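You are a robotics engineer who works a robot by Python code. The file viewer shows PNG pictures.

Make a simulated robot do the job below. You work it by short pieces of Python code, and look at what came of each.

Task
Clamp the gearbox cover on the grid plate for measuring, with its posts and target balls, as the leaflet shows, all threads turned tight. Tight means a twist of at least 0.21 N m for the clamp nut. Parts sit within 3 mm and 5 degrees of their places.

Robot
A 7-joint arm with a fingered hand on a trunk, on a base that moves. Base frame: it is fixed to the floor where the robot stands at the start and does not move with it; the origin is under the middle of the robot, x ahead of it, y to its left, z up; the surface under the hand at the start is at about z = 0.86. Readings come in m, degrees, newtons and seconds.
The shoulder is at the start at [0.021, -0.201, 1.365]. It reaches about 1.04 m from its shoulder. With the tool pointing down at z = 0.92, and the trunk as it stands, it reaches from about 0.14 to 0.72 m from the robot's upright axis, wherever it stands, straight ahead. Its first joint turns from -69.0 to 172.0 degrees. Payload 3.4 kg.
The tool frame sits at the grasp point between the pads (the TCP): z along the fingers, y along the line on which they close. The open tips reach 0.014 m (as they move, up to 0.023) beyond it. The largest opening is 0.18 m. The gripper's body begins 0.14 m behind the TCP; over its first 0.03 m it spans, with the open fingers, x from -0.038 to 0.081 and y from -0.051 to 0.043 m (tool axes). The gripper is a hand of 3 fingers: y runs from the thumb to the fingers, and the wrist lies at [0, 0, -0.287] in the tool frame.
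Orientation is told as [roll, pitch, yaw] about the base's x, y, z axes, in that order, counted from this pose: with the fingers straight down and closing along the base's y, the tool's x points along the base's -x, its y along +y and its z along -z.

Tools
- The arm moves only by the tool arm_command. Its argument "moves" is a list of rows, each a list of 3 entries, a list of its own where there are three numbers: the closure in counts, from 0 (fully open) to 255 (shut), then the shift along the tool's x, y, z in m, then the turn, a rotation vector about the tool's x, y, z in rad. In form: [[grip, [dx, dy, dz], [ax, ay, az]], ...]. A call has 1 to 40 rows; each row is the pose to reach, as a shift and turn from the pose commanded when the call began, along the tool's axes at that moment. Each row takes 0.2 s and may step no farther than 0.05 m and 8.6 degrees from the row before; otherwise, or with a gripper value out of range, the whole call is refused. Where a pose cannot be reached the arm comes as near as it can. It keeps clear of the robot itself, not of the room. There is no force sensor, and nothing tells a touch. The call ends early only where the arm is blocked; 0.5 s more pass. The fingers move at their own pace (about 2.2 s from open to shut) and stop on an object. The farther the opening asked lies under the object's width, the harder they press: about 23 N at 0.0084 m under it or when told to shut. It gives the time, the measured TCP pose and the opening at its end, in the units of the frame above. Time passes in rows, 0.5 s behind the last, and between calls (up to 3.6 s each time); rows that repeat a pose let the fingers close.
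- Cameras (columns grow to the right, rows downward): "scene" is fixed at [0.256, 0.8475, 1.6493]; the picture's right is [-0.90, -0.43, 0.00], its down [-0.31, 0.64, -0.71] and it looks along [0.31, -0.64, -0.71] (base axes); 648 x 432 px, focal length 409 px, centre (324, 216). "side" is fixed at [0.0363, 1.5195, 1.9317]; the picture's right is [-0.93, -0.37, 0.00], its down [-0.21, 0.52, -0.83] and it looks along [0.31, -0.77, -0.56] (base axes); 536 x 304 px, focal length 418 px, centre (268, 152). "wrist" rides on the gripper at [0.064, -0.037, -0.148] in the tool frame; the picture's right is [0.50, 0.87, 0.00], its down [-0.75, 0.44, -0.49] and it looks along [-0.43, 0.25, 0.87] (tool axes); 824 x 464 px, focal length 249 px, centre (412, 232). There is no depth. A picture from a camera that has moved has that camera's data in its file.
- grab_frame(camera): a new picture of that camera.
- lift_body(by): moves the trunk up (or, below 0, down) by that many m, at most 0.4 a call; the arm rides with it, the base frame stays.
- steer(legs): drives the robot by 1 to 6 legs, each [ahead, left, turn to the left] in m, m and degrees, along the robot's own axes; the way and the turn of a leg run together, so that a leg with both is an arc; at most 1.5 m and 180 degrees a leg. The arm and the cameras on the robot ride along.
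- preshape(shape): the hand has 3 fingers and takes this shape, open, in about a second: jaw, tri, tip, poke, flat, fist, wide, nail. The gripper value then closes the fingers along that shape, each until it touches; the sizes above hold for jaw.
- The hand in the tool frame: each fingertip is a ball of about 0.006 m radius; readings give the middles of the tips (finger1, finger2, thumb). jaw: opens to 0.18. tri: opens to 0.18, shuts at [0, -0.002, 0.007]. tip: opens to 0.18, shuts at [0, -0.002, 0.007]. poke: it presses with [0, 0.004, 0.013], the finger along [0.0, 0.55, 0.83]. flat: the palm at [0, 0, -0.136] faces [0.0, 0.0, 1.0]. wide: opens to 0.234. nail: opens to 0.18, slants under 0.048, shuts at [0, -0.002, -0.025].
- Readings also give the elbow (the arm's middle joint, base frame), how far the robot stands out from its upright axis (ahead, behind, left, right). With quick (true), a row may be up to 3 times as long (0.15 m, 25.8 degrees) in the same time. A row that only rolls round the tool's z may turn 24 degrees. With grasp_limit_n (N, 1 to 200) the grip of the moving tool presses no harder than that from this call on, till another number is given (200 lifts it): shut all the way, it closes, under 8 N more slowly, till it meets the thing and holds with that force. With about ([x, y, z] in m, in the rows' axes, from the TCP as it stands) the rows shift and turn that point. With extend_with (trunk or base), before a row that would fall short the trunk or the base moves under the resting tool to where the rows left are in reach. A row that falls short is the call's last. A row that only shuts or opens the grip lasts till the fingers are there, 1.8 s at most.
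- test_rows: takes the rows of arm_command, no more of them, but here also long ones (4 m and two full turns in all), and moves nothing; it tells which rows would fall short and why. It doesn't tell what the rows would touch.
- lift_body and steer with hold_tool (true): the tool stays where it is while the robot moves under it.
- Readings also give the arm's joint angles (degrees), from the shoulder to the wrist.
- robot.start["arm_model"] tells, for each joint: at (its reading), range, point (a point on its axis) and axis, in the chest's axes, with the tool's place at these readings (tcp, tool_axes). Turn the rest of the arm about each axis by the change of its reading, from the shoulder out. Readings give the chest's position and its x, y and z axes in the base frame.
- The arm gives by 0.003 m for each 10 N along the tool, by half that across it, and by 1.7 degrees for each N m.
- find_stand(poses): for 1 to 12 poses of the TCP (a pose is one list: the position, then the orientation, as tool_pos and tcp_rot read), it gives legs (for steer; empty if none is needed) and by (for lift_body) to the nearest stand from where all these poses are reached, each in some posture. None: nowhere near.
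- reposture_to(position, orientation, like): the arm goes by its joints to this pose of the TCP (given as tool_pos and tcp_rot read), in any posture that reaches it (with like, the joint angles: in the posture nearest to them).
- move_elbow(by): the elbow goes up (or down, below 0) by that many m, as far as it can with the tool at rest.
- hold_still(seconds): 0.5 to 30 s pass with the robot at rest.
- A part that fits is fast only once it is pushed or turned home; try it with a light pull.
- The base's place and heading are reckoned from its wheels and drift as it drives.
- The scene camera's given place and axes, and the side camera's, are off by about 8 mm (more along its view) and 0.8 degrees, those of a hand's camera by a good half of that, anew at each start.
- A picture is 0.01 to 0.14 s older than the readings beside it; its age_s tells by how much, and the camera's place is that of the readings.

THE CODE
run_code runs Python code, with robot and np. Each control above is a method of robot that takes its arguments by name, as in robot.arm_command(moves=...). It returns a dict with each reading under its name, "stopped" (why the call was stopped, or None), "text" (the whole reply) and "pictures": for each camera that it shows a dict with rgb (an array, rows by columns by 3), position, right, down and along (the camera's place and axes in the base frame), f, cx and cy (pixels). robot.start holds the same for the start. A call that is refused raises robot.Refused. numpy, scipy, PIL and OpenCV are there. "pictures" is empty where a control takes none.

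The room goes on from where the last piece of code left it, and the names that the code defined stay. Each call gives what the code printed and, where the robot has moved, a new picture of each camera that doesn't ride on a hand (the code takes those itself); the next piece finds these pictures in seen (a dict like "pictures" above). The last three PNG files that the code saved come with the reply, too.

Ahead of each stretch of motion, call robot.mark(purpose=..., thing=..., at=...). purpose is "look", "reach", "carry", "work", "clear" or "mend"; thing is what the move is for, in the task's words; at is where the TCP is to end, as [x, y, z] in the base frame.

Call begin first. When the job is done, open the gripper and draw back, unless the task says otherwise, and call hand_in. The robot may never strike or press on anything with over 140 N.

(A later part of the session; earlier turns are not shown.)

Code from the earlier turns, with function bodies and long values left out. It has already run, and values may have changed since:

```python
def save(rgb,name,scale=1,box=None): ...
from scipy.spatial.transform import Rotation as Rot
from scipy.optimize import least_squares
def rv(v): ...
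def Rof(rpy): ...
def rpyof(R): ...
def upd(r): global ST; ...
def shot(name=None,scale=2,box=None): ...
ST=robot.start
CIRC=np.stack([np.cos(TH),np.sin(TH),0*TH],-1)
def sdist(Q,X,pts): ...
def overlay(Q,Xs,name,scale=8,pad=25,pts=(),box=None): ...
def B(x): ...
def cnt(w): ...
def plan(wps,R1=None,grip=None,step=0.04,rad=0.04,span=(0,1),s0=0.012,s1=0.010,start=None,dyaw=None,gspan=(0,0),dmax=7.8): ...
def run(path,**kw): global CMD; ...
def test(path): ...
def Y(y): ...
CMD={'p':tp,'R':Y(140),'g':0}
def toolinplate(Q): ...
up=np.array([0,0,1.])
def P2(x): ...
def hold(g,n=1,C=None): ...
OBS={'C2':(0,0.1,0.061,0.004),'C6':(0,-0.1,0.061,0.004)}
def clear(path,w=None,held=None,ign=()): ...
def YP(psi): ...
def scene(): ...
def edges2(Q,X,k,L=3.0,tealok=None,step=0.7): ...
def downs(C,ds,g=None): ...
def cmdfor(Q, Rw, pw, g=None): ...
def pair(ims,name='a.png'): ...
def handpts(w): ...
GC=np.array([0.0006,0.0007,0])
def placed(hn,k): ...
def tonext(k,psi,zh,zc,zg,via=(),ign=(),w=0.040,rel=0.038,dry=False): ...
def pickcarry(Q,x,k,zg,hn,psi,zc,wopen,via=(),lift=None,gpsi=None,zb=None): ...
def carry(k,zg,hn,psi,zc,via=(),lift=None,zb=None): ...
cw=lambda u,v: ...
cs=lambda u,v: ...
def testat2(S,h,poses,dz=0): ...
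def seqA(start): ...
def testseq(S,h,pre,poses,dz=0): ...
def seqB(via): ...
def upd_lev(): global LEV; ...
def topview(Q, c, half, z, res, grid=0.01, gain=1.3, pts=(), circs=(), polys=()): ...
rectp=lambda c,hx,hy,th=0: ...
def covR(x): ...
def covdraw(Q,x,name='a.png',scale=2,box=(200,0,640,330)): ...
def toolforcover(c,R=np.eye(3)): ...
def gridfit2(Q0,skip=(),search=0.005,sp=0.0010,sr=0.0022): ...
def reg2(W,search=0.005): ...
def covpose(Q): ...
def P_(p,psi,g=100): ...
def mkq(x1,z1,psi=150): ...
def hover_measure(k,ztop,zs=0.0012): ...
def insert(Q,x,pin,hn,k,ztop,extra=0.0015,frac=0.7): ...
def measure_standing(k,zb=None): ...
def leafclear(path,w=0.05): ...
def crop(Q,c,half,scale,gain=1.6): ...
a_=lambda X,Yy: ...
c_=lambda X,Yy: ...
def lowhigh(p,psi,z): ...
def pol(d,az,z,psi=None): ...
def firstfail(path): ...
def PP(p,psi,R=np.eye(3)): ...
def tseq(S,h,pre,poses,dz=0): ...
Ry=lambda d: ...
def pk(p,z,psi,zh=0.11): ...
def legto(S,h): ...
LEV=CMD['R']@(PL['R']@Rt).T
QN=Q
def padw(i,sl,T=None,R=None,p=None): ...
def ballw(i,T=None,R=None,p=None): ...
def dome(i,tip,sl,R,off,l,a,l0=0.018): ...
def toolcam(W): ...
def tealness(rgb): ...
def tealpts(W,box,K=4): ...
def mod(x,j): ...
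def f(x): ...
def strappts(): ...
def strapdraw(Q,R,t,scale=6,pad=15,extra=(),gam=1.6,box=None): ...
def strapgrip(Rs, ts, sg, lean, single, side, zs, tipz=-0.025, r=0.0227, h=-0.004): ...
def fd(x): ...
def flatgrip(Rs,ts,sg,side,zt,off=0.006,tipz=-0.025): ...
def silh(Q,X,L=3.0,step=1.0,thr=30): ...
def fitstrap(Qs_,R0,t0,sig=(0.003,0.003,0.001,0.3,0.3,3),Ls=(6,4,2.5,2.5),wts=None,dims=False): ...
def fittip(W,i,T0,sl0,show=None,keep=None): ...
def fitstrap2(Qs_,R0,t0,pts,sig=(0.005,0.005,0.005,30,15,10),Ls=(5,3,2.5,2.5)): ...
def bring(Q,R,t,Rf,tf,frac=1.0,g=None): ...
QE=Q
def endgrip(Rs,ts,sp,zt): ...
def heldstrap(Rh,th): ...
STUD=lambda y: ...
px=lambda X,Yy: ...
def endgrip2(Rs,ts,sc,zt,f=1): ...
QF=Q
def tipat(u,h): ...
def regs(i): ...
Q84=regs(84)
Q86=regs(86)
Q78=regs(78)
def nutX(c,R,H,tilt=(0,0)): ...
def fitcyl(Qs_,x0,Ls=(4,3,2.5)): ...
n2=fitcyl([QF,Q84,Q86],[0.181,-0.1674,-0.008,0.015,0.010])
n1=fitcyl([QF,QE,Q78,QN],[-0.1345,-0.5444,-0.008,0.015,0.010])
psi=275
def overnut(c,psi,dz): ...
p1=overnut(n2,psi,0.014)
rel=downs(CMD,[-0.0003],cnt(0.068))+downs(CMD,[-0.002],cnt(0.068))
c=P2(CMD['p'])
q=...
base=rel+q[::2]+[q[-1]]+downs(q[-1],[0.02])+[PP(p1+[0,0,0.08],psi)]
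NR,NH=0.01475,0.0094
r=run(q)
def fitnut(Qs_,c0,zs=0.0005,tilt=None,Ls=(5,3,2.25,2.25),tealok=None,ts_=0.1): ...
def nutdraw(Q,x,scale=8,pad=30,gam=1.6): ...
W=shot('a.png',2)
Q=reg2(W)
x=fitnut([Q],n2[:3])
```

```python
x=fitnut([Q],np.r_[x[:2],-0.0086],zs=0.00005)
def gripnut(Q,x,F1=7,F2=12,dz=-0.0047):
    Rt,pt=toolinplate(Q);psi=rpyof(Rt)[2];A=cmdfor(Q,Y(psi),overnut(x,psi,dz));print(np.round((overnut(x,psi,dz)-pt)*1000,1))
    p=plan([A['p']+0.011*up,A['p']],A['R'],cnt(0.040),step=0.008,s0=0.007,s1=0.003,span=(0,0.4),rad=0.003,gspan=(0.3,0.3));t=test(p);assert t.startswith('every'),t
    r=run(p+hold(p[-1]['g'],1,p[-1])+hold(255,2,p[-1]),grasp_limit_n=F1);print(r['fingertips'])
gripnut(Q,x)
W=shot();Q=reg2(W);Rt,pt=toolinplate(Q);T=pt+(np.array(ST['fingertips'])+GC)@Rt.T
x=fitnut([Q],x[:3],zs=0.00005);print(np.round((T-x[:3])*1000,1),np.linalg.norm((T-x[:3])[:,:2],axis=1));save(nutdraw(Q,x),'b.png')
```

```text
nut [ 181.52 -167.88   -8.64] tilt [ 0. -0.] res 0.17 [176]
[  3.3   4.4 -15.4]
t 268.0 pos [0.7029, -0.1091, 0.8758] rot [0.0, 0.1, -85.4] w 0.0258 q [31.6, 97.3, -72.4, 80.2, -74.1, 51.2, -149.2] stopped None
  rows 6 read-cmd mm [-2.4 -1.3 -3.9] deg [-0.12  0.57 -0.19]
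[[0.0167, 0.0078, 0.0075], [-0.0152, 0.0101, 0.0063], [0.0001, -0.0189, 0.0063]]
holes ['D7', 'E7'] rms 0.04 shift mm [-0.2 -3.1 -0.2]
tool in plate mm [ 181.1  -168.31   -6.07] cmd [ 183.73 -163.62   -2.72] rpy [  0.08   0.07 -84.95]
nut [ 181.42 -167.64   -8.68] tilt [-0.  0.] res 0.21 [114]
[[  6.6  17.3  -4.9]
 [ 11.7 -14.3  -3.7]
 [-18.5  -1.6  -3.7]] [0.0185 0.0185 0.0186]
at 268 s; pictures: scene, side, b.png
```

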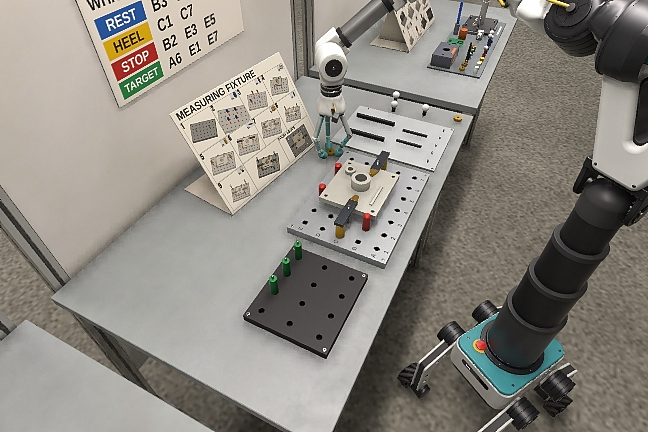

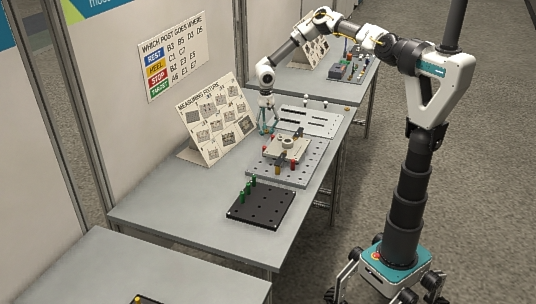

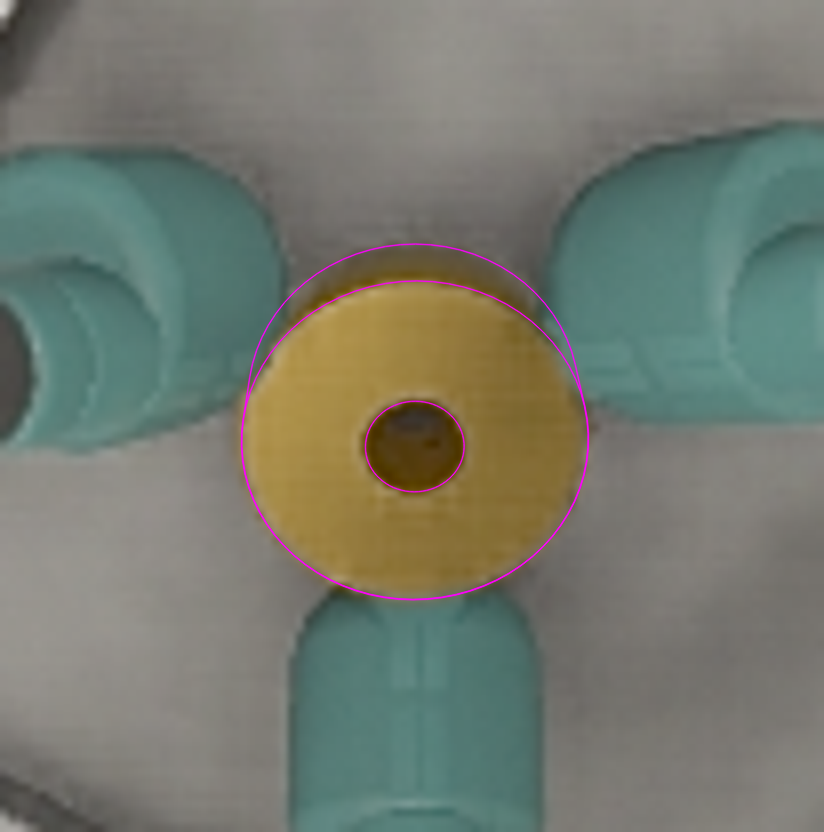

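```python
def carrynut(Q,x,y,psi,via=(),zc=0.115,lift=0.075):
    global nh
    Rt,pt=toolinplate(Q);nh=Rt.T@(x[:3]-pt);print('nut in tool',nh*1000)
    Rw=Y(psi);pw=np.array([0,y,0.0845])-Rw@nh;e=B(pw+[0.002,0.003,0.002]);c=P2(CMD['p'])
    p=plan([B([c[0],c[1],lift])]+[B(v) for v in via]+[e+(zc-pw[2])*up,e],LEV@YP(psi),step=0.042,s0=0.006,s1=0.005,span=(0.05,0.85),rad=0.045,dyaw=+999)
    held=np.array([[*(nh+[0,0,0.007]),0.016]])
    cl=clear(p,0.03,held);t=test(p+downs(p[-1],[0.018]));print(len(p),t.split('\n')[0],leafclear(p))
    return p,cl>0.004 and t.startswith('every')
p,ok=carrynut(Q,x,-0.1,325,via=[[0.11,-0.14,0.11]])
print(ok,firstfail(p[::2]+[p[-1]]+[PP([0,-0.1,0.07],a) for a in range(325,-20,-20)]),len(p[::2])+1)
```

```text
nut in tool [0.6417 0.3732 2.6105]
clearance mm {'C6': 1, 's6b': 14, 's6a': 17, 'C7': 32}
12 every row is in reach 0.024849780176806485
False ([20, 21, 22, 23, 24, 25], 'joint 7 at its end (1 ') 7
at 268 s; pictures: scene, side
```

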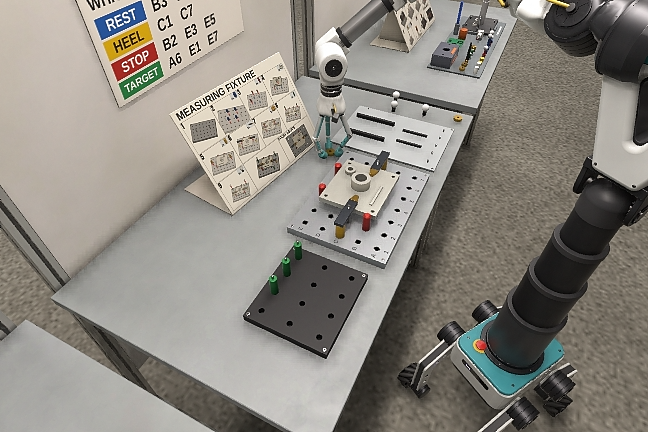

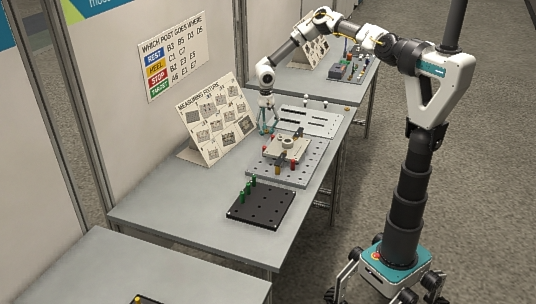

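```python
import io,contextlib
def quiet(f,*a,**k):
    with contextlib.redirect_stdout(io.StringIO()): return f(*a,**k)
for ps in (300,325,345,365,385):
    p,ok=quiet(carrynut,Q,x,-0.1,ps,via=[[0.11,-0.14,0.11]])
    an=list(range(ps,ps-400,-20));f,why=firstfail(p+[PP([0,-0.1,0.07],a) for a in an])
    print(ps,len(p),None if f is None else (f[0] if f[0]<=len(p) else an[f[0]-len(p)-1]),why)
```

```text
300 11 80 joint 7 at its end (1 
325 12 85 joint 7 at its end (1 
345 14 6 joint 7 at its end (1 
365 17 6 joint 7 at its end (1 
385 19 6 joint 7 at its end (1
at 268 s; pictures: scene, side
```

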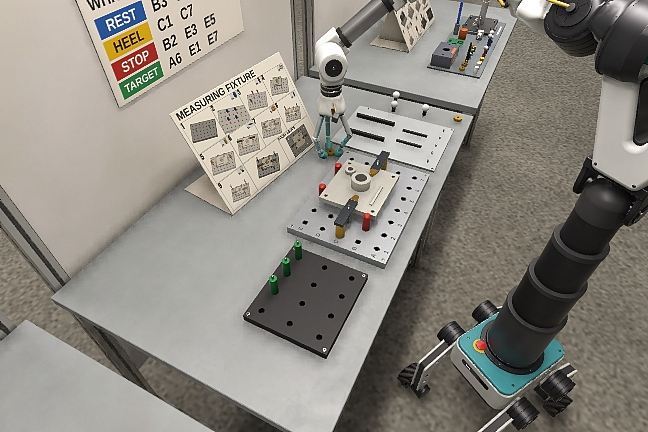

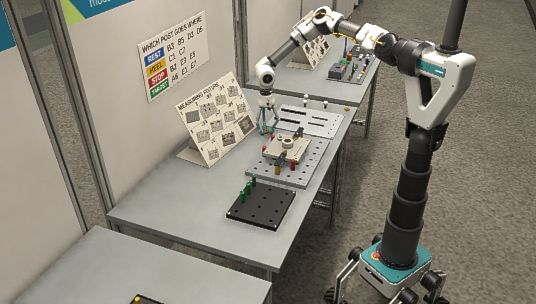

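```python
def nutpath(Q,x,y,psi,via=(),zc=0.115,lift=0.075,span=(0.05,0.85),sgn=1):
    global nh
    Rt,pt=toolinplate(Q);nh=Rt.T@(x[:3]-pt)
    Rw=Y(psi);pw=np.array([0,y,0.0845])-Rw@nh;e=B(pw+[0.002,0.003,0.002]);c=P2(CMD['p'])
    return plan([B([c[0],c[1],lift])]+[B(v) for v in via]+[e+(zc-pw[2])*up,e],LEV@YP(psi),step=0.042,s0=0.006,s1=0.005,span=span,rad=0.045,dyaw=sgn*999)
for sp in ((0.3,0.9),(0.5,0.95)):
  for ps in (325,355,385,415):
    p=nutpath(Q,x,-0.1,ps,via=[[0.11,-0.14,0.11]],span=sp)
    an=list(range(ps,ps-400,-30));f,why=firstfail(p+[PP([0,-0.1,0.07],a) for a in an])
    print(sp,ps,len(p),None if f is None else (('row',f[0]) if f[0]<=len(p) else an[f[0]-len(p)-1]),why)
```

```text
(0.3, 0.9) 325 13 85 joint 7 at its end (1 
(0.3, 0.9) 355 17 ('row', 10) joint 7 at its end (1 
(0.3, 0.9) 385 20 ('row', 9) joint 7 at its end (1 
(0.3, 0.9) 415 24 ('row', 9) joint 7 at its end (1 
(0.5, 0.95) 325 14 85 joint 7 at its end (1 
(0.5, 0.95) 355 17 ('row', 12) joint 7 at its end (1 
(0.5, 0.95) 385 21 ('row', 11) joint 7 at its end (1 
(0.5, 0.95) 415 25 ('row', 11) joint 7 at its end (1
at 268 s; pictures: scene, side
```

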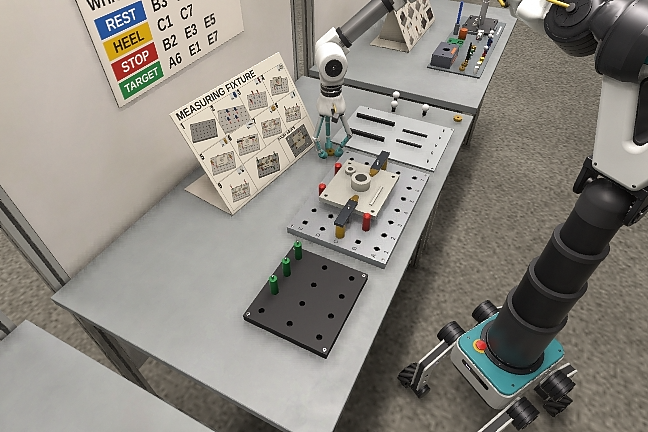

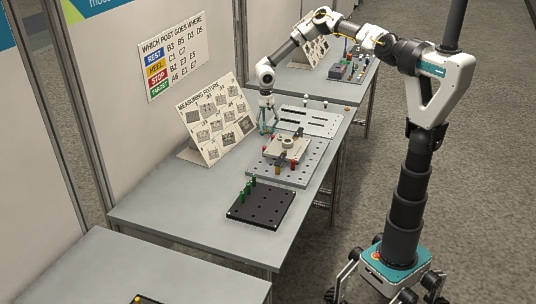

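```python
p=nutpath(Q,x,-0.1,318,via=[[0.11,-0.14,0.11]],span=(0.3,0.9))
print(len(p),clear(p,0.03),leafclear(p),test(p+downs(p[-1],[0.018])).split('\n')[0])
robot.mark(purpose='carry',thing='clamp nut',at=[float(a) for a in B([0,-0.1,0.071])])
r=run(p,grasp_limit_n=10);print(r['fingertips'],r["joints allow a turn about the tool's z of"])
W=shot('a.png',2);Q=reg2(W);Rt,pt=toolinplate(Q);S_=scene()
x=fitnut([Q],pt+Rt@nh,zs=0.0002);print('in tool',Rt.T@(x[:3]-pt)*1000)
x2=fitnut([Q,S_],pt+Rt@nh,zs=0.001,tilt=[0,0])
pair([nutdraw(Q,x),nutdraw(S_,x,16,14,1.2)],'b.png')
```

```text
clearance mm {'C6': 15, 's6a': 17, 's6b': 17, 'boss': 32}
12 0.014574829663524217 0.025024829571661415 every row is in reach
t 270.9 pos [0.5238, -0.0429, 0.9704] rot [0.2, 0.3, -42.6] w 0.0263 q [36.7, 109.6, -67.0, 119.4, -89.9, 57.3, -157.0] stopped None
  rows 12 read-cmd mm [-0.5 -2.4 -1.2] deg [ 0.11  0.7  -0.39]
[[0.0167, 0.0078, 0.0075], [-0.0157, 0.0094, 0.0067], [0.0001, -0.0189, 0.0063]] [330.0, -10.0]
holes ['A5', 'A6', 'A7', 'B6', 'B7', 'D1', 'D7', 'E1', 'E7'] rms 0.11 shift mm [ 0.4 -2.4 -0.6]
tool in plate mm [   1.76 -101.51   87.57] cmd [  2.23 -97.71  89.11] rpy [  0.17   0.28 -42.13]
nut [   1.29 -101.24   84.95] tilt [ 0. -0.] res 0.15 [108]
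in tool [ 0.5095 -0.1292  2.6239]
nut [   1.29 -101.28   84.97] tilt [ 0.67 -0.03] res 0.15 [108, 12]
at 271 s; pictures: scene, side, a.png, b.png
```

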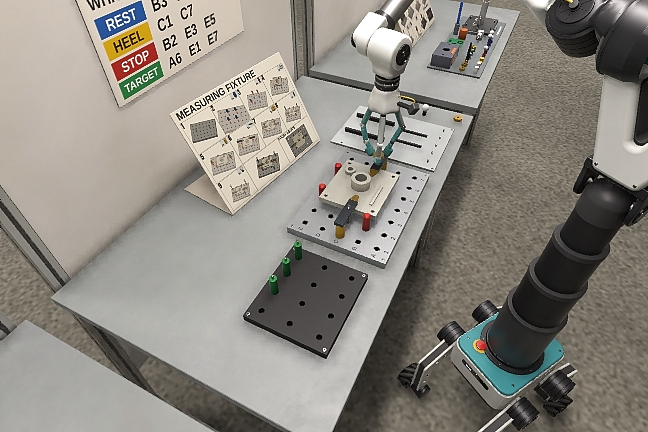

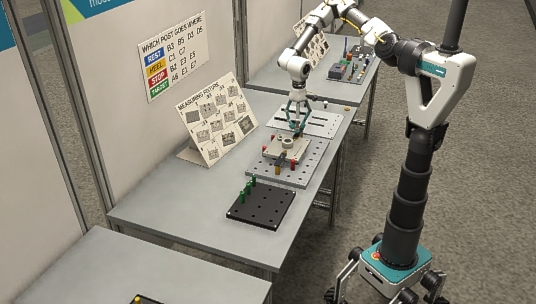

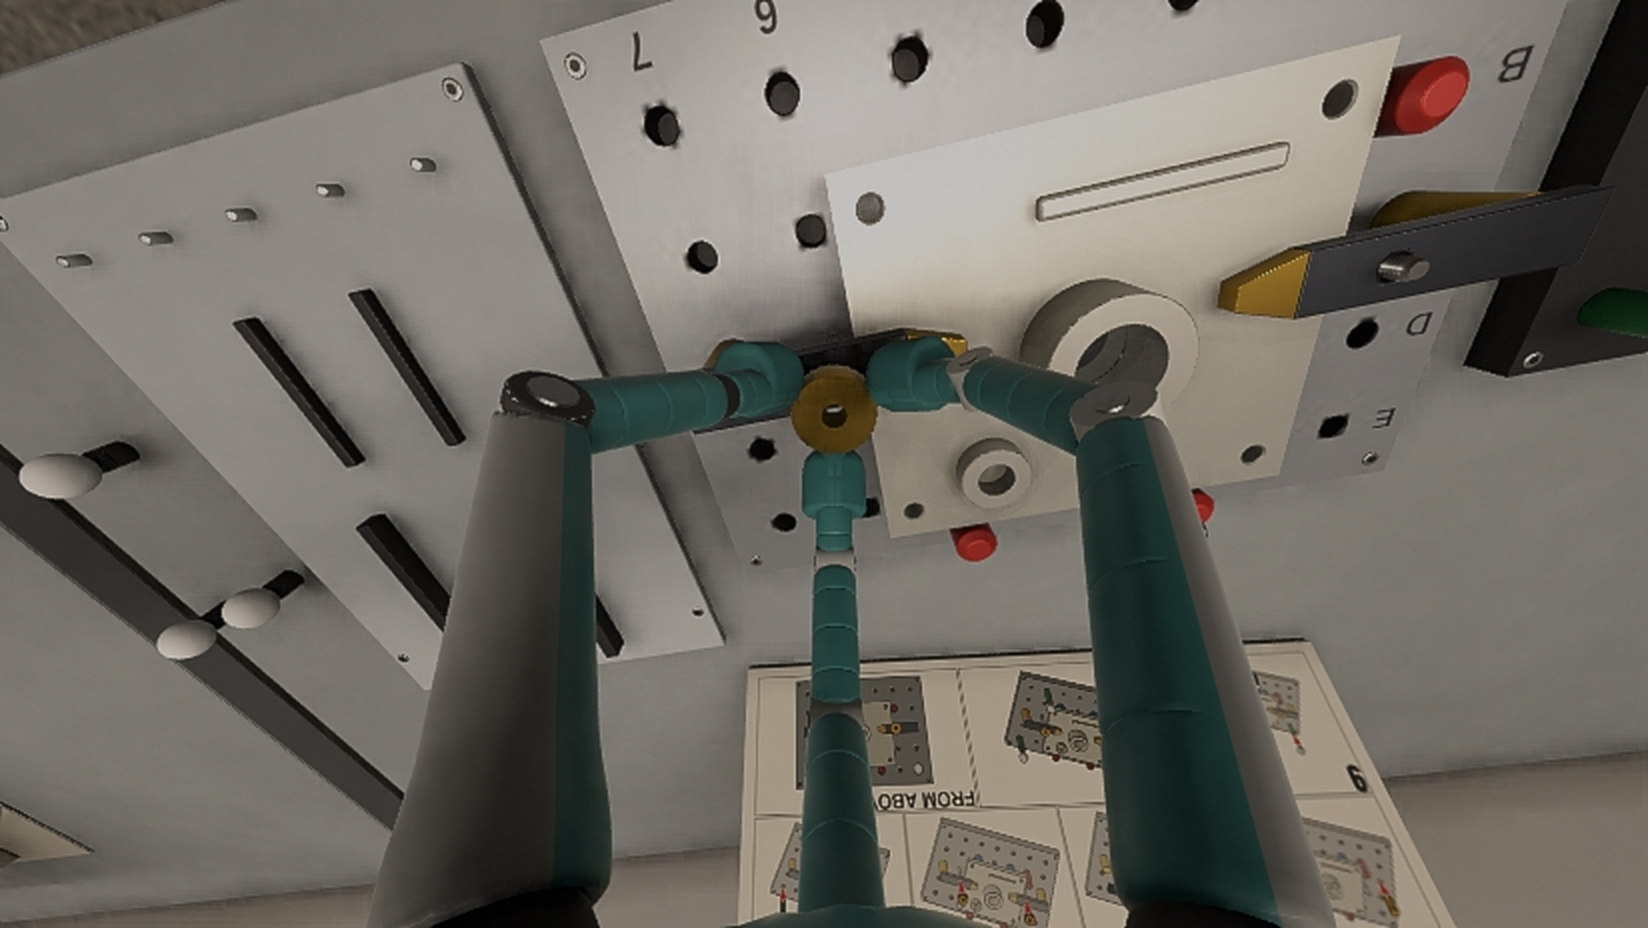

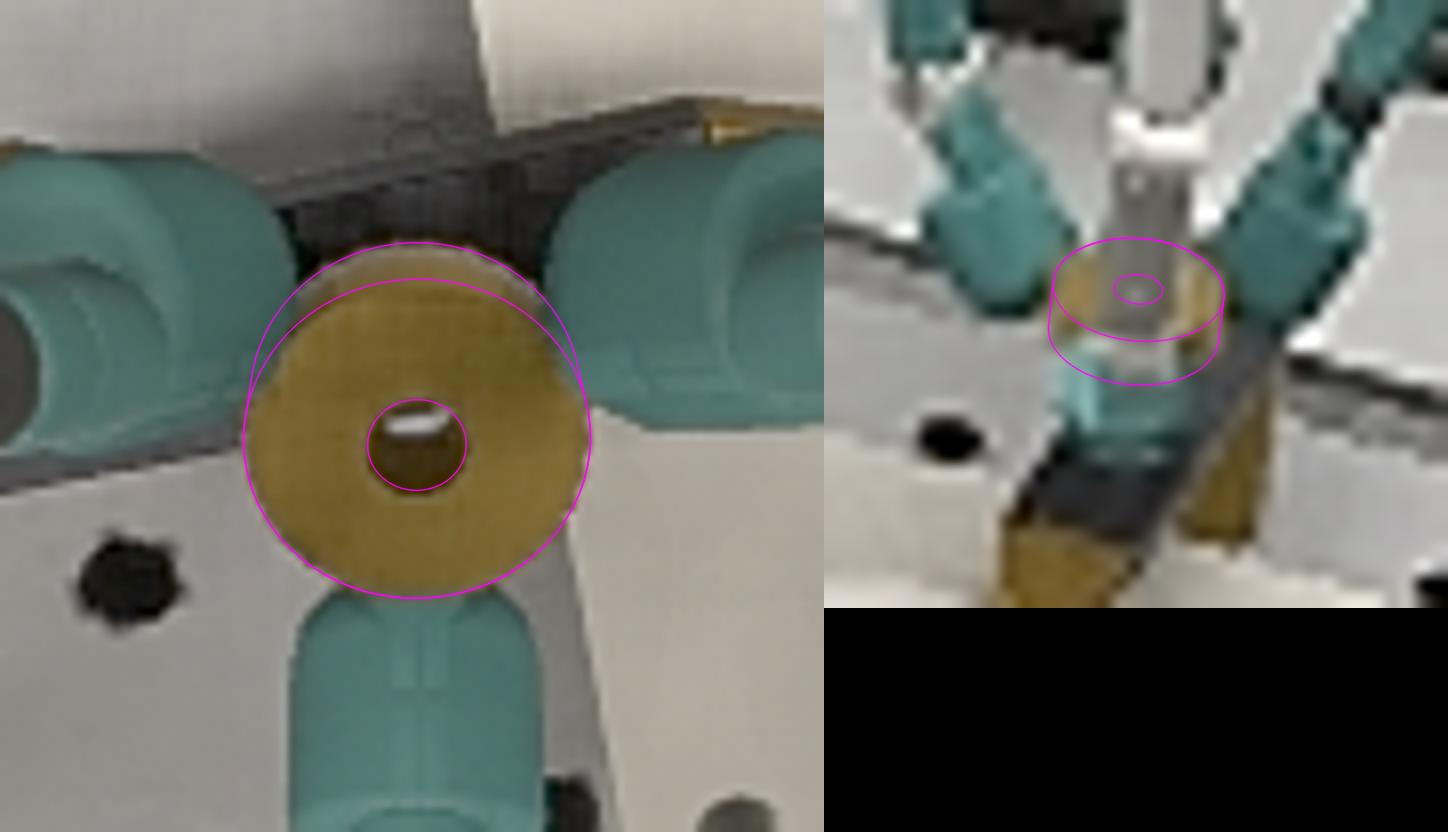

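```python
nh=Rt.T@(x[:3]-pt)
def nutcmd(Q,y,z,psi=None):
    Rt,pt=toolinplate(Q);Rw=Y(rpyof(Rt)[2] if psi is None else psi);return cmdfor(Q,Rw,np.array([0,y,z])-Rw@nh)
def nutlook(y,name='b.png',zs=0.0003):
    global W,Q,Rt,pt,x
    W=shot();Q=reg2(W);Rt,pt=toolinplate(Q);x=fitnut([Q],pt+Rt@nh,zs=zs,Ls=(3,2.25,2.25))
    T=np.array(ST['fingertips']);az=np.degrees(np.arctan2(T[:,1],T[:,0]))-[30,150,-90]
    print('in tool',np.round(Rt.T@(x[:3]-pt)*1000,2),'tips az',np.round(az,1),round(az.mean(),1),'r',np.round(np.hypot(T[:,0],T[:,1])*1000,1),'z',np.round(T[:,2]*1000,1))
    if name: pair([nutdraw(Q,x),nutdraw(scene(),x,16,16,1.2)],name)
A=nutcmd(Q,-0.1,0.0790)
p=[A]+downs(A,[0.002,0.004,0.0055,0.0065]);print(test(p).split('\n')[0])
r=run(p);nutlook(-0.1)
```

```text
every row is in reach
t 272.3 pos [0.5228, -0.04, 0.9573] rot [0.0, -0.2, -42.6] w 0.0263 q [35.9, 108.0, -67.2, 119.0, -91.8, 57.0, -155.5] stopped None
  rows 5 read-cmd mm [-0.2 -0.8 -1.8] deg [-0.06  0.56 -0.4 ]
holes ['A5', 'A6', 'A7', 'B7', 'D1', 'D7', 'E1', 'E7'] rms 0.11 shift mm [-0.2 -2.9  0.8]
tool in plate mm [   0.61 -100.29   75.29] cmd [  0.93 -96.45  76.66] rpy [ -0.04  -0.14 -42.14]
nut [  0.22 -99.91  72.7 ] tilt [ 0. -0.] res 0.17 [104]
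in tool [0.56 0.03 2.59] tips az [-5.  -0.9  0.3] -1.9 r [18.4 18.3 18.9] z [7.5 6.7 6.3]
at 272 s; pictures: scene, side, b.png
```

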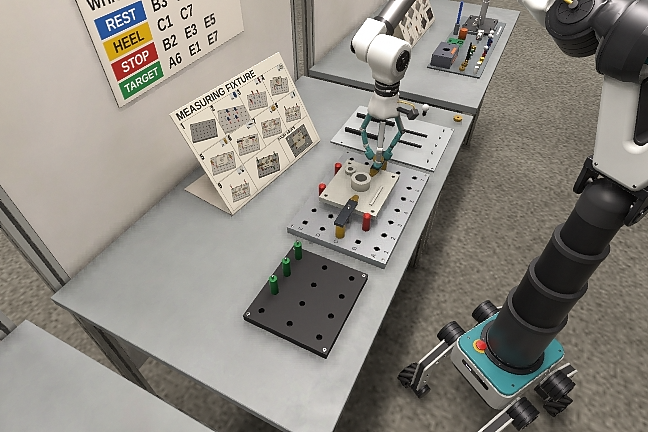

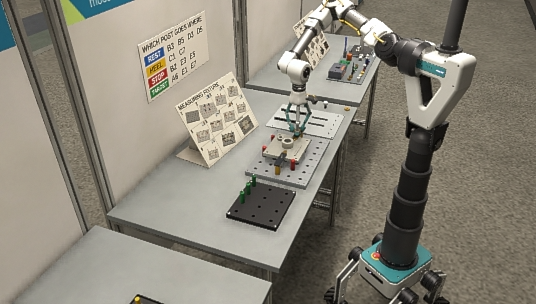

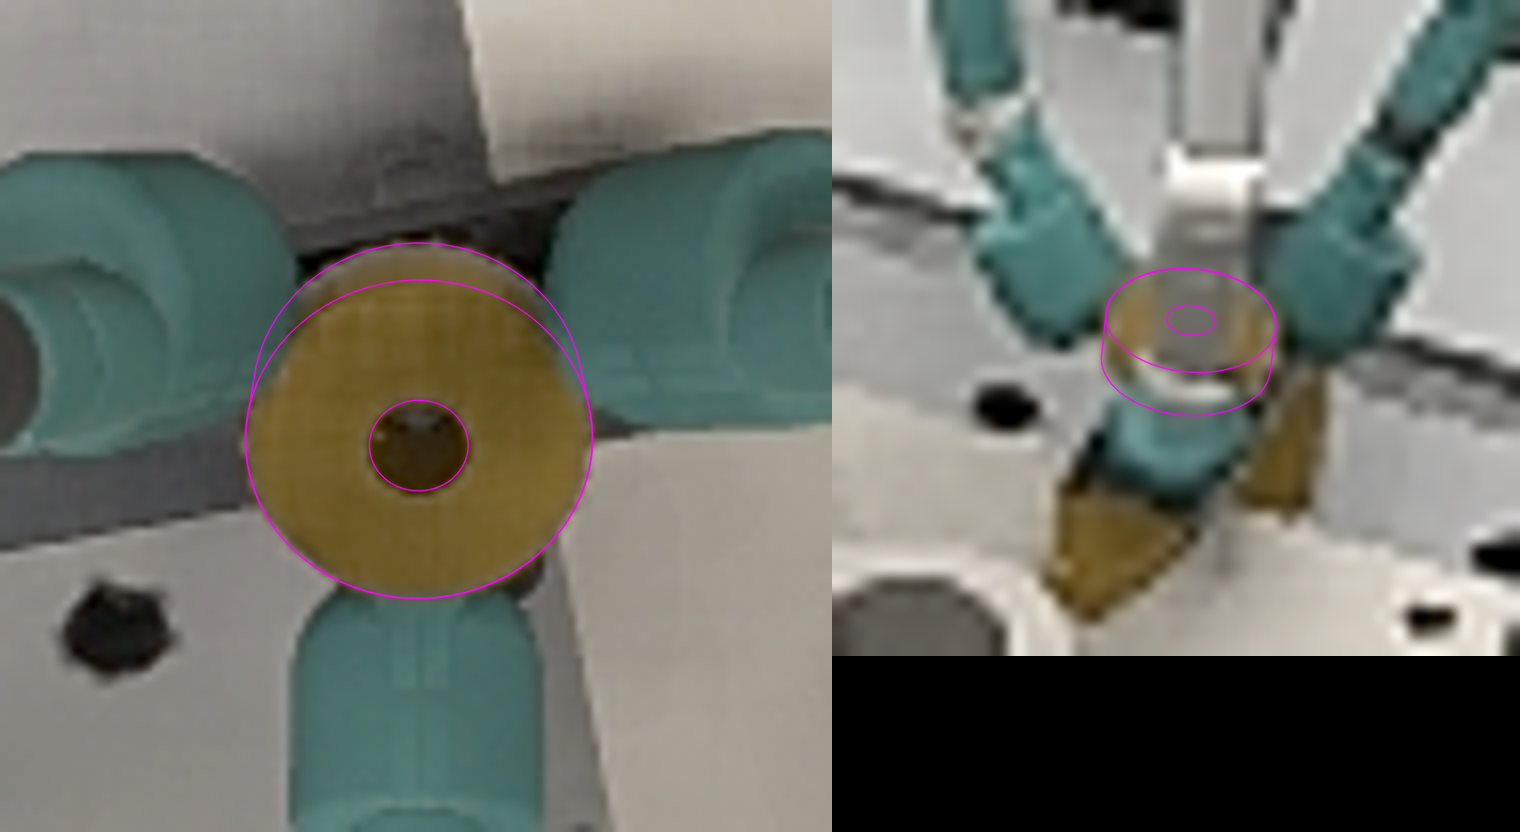

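```python
p=downs(CMD,[0.002,0.0035,0.0047])
r=run(p);nutlook(-0.1)
```

```text
t 273.5 pos [0.5206, -0.0397, 0.9567] rot [0.1, -0.3, -42.6] w 0.0274 q [35.7, 107.8, -67.3, 118.9, -92.1, 56.8, -155.2] stopped None
  rows 3 read-cmd mm [-2.4 -0.5  2.3] deg [-0.05  0.42 -0.4 ]
holes ['A5', 'A6', 'A7', 'B6', 'B7', 'D1', 'D7', 'E1', 'E7'] rms 0.12 shift mm [ 1.3 -2.8 -0.4]
tool in plate mm [  0.35 -99.98  73.62] cmd [  0.93 -96.45  71.96] rpy [  0.06  -0.25 -42.17]
nut [  0.6  -99.97  71.69] tilt [ 0. -0.] res 0.14 [103]
in tool [-0.17  0.17  1.93] tips az [ 3.1 -0.9  1.2] 1.1 r [17.8 18.3 19.6] z [6.3 6.7 5.8]
at 274 s; pictures: scene, side, b.png
```

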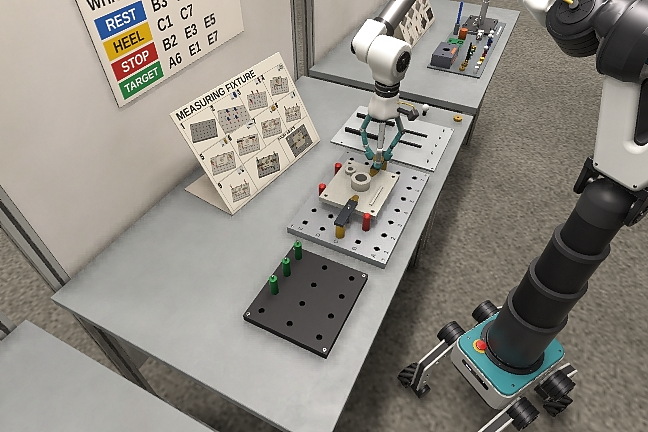

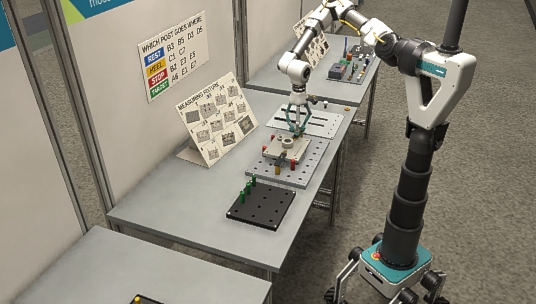

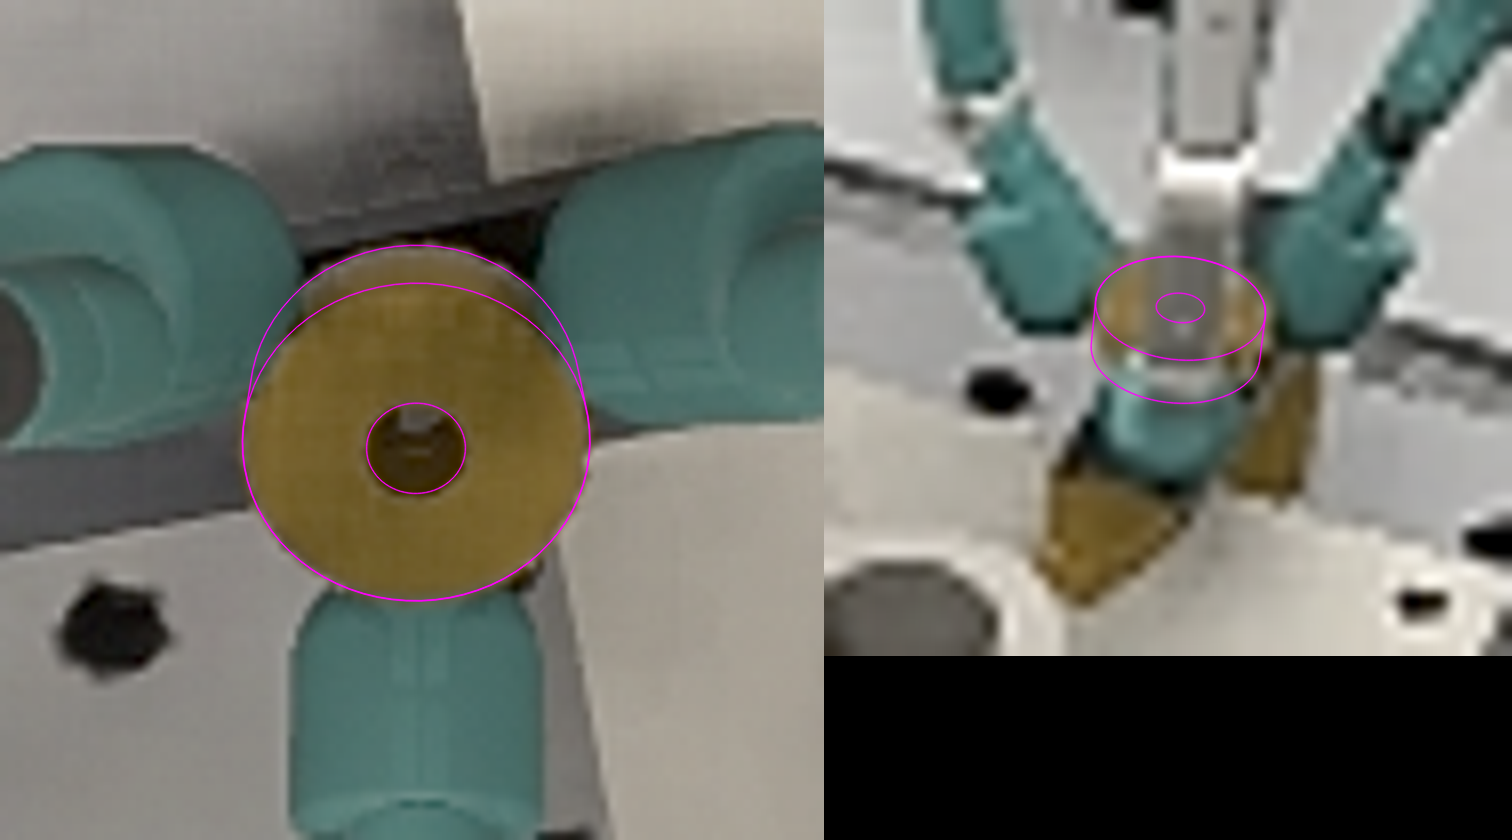

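```python
def rollrows(deg,g,step=23,g0=None):
    n=int(np.ceil(abs(deg)/step))+ (1 if abs(deg)>30 else 0);w=np.ones(n)
    if n>2: w[0]=w[-1]=0.5
    a=np.cumsum(w)/w.sum()*deg
    return [[g,[0,0,0],[0,0,float(np.radians(b))]] for b in a]
def runrows(rw,**kw):
    global CMD
    r=robot.arm_command(moves=rw,**kw);upd(r);g,d,a=rw[-1]
    CMD={'p':CMD['p']+CMD['R']@np.array(d,float),'R':CMD['R']@rv(np.array(a,float)),'g':g}
    print('  rows',len(rw),'read-cmd mm',np.round((np.array(r['tool_pos'])-CMD['p'])*1000,1),'deg',np.round(np.degrees(Rot.from_matrix(Rof(r['tcp_rot'])@CMD['R'].T).as_rotvec()),2),r["joints allow a turn about the tool's z of"])
    if r['stopped']: print(r['text'])
    return r
rw=rollrows(138,255);print(robot.test_rows(moves=rollrows(322,255))['text'].split('\n')[0])
robot.mark(purpose='work',thing='clamp nut',at=[float(a) for a in B([0,-0.1,0.070])])
r=runrows(rw);nutlook(-0.1)
```

```text
every row is in reach
t 275.5 pos [0.5213, -0.0404, 0.9553] rot [0.1, 0.2, 179.4] w 0.0283 q [35.9, 108.1, -67.4, 118.9, -91.7, 56.8, -17.7] stopped None
  rows 7 read-cmd mm [-1.7 -1.2  0.9] deg [-0.02  0.51 -0.4 ] [190.0, -150.0]
holes ['B1', 'D7', 'E7'] rms 0.02 shift mm [-0.3 -1.7 -0.4]
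tool in plate mm [ -0.52 -99.85  72.8 ] cmd [  0.93 -96.45  71.96] rpy [  0.25   0.16 179.94]
nut [ -0.42 -99.97  71.13] tilt [-0. -0.] res 0.18 [95]
in tool [0.1  0.11 1.68] tips az [-0.5 -0.9  1.2] -0.1 r [18.3 18.3 19.6] z [5.7 6.7 5.8]
at 276 s; pictures: scene, side, b.png
```

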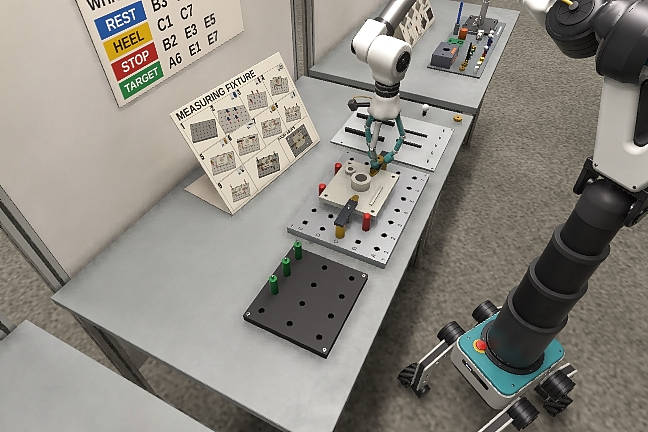

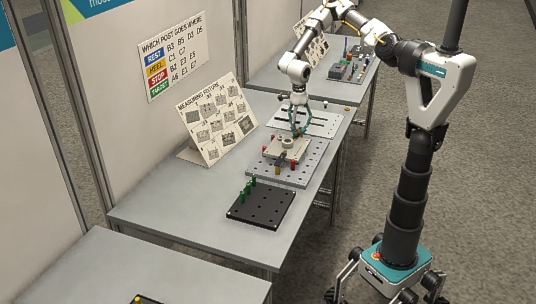

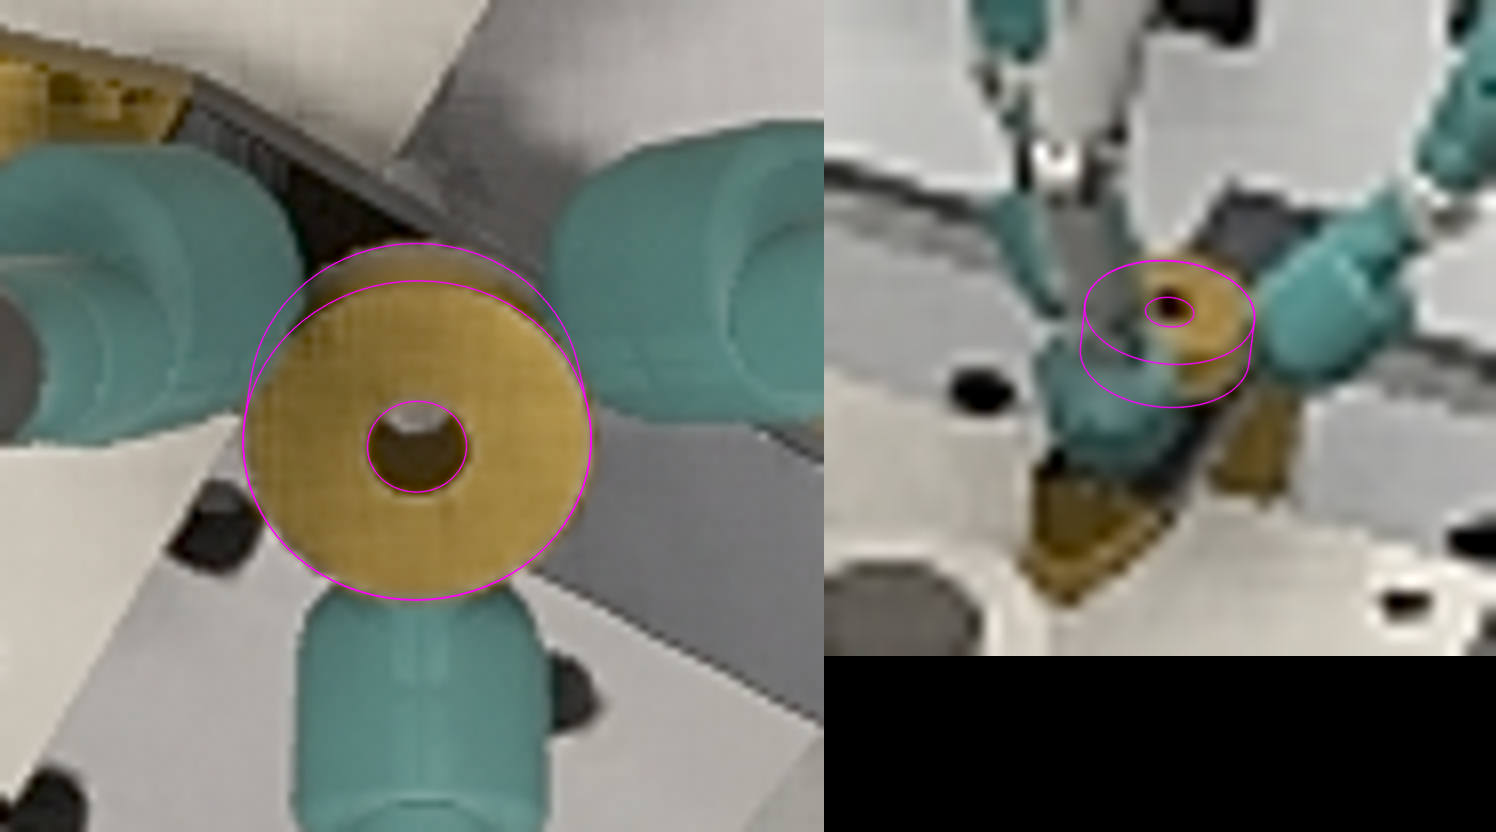

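```python
r=runrows(rollrows(180,255));nutlook(-0.1)
```

```text
t 277.9 pos [0.5211, -0.0396, 0.9547] rot [0.0, 0.0, -0.5] w 0.028 q [36.3, 107.9, -67.9, 118.8, -91.6, 56.7, 162.0] stopped None
  rows 9 read-cmd mm [-1.9 -0.4  0.3] deg [ 0.08  0.7  -0.3 ] [10.0, -330.0]
holes ['A1', 'A2', 'A3', 'A4', 'A5', 'A6', 'A7', 'B7', 'E1', 'E7'] rms 0.12 shift mm [ 1.3 -3.   0.4]
tool in plate mm [   0.4  -100.03   72.42] cmd [  0.93 -96.45  71.96] rpy [ 0.02 -0.06  0.05]
nut [  0.38 -99.77  70.61] tilt [0. 0.] res 0.18 [110]
in tool [0.02 0.25 1.81] tips az [ 1.  -0.9  1.2] 0.4 r [17.5 18.3 19.6] z [6.6 6.7 5.8]
at 278 s; pictures: scene, side, b.png
```

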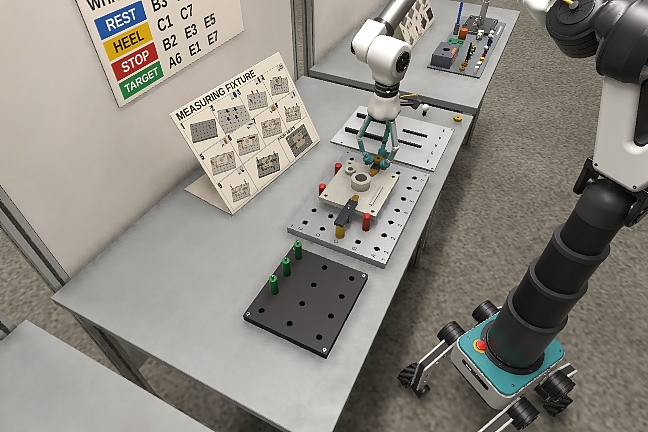

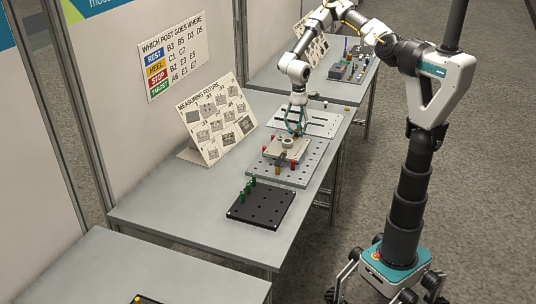

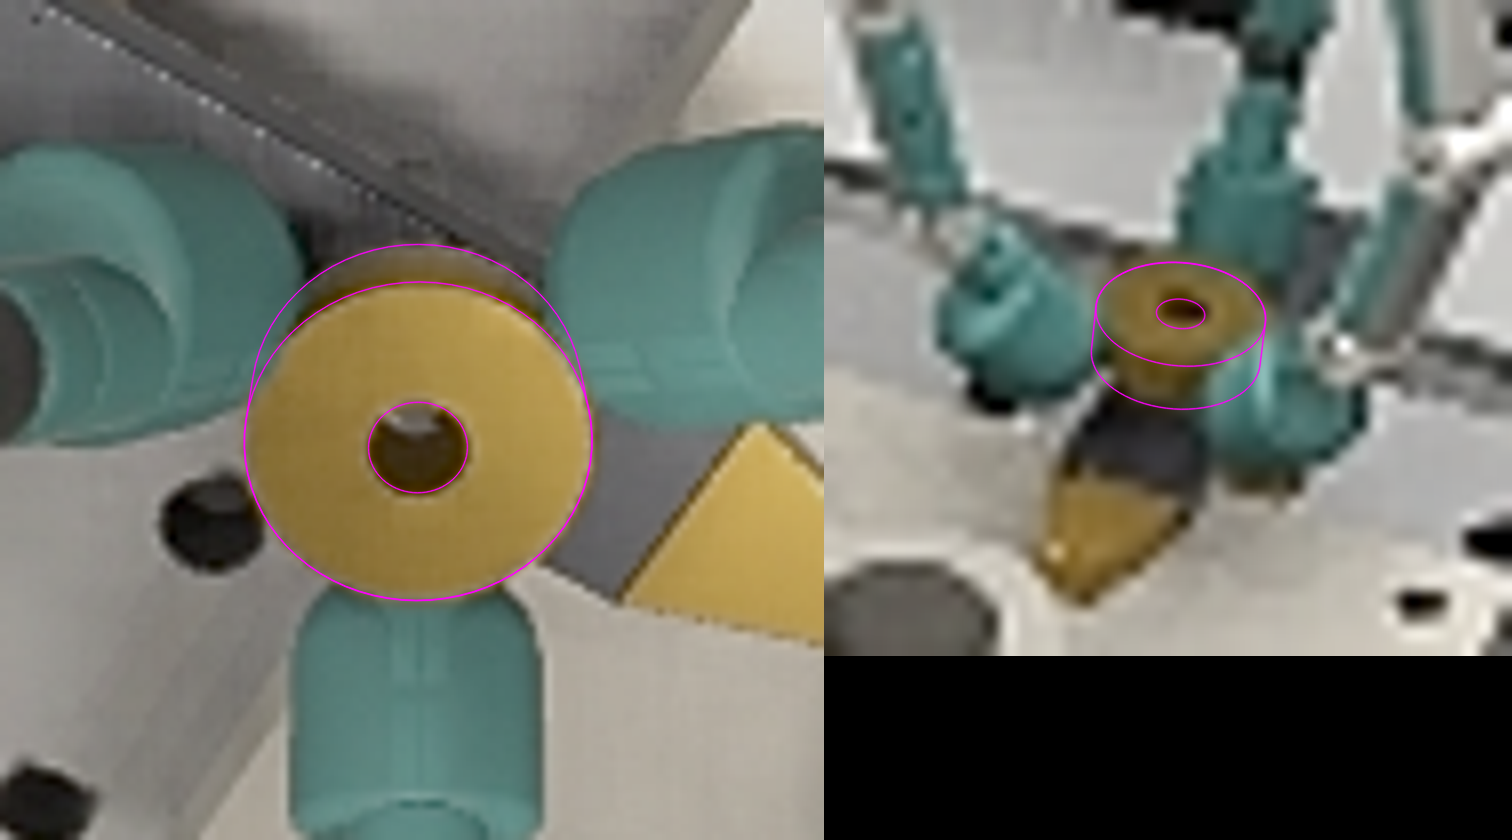

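```python
FREE=0.0013   # the unloaded tool sits this far under its commanded height (plate frame)
def stroke(ztop,back=328,fwd=328,F=12,pitch=0.00125,wo=0.040):
    dz=P2(CMD['p'])[2]-(ztop+0.0025+FREE)      # along the tool (down is plus)
    go=cnt(wo);rw=[[go,[0,0,dz],[0,0,0]]]
    rw+=[[go,[0,0,dz],a] for g,d,a in rollrows(-back,go)]
    rw+=[[255,[0,0,dz],rw[-1][2]]]*2
    rw+=[[255,[0,0,dz+pitch*a[2]/(2*np.pi)],[0,0,a[2]-np.radians(back)]] for g,d,a in rollrows(fwd,255)] if fwd else []
    t=robot.test_rows(moves=rw)['text'].split('\n')[0];print(len(rw),round(dz*1000,1),t);assert t.startswith('every')
    return runrows(rw,grasp_limit_n=F)
r=stroke(0.0706);nutlook(-0.1)
```

```text
35 -2.4 every row is in reach
t 286.2 pos [0.5208, -0.0412, 0.9541] rot [-0.2, -0.2, -0.5] w 0.0242 q [37.9, 107.3, -69.3, 118.9, -92.8, 57.4, 162.9] stopped None
  rows 35 read-cmd mm [-2.2 -2.  -1.6] deg [-0.12  0.51 -0.3 ] [10.0, -330.0]
holes ['A1', 'A2', 'A3', 'A4', 'A5', 'A6', 'A7', 'B7', 'E7'] rms 0.12 shift mm [ 0.9 -2.1 -0.2]
tool in plate mm [  -0.24 -100.39   71.43] cmd [  0.91 -96.45  73.26] rpy [-0.2  -0.14 -0.06]
nut [  0.49 -99.64  69.25] tilt [0. 0.] res 0.16 [90]
in tool [-0.72  0.75  2.18] tips az [1.1 2.4 0. ] 1.2 r [17.4 19.  18.2] z [7.  6.3 7. ]
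at 286 s; pictures: scene, side, b.png
```

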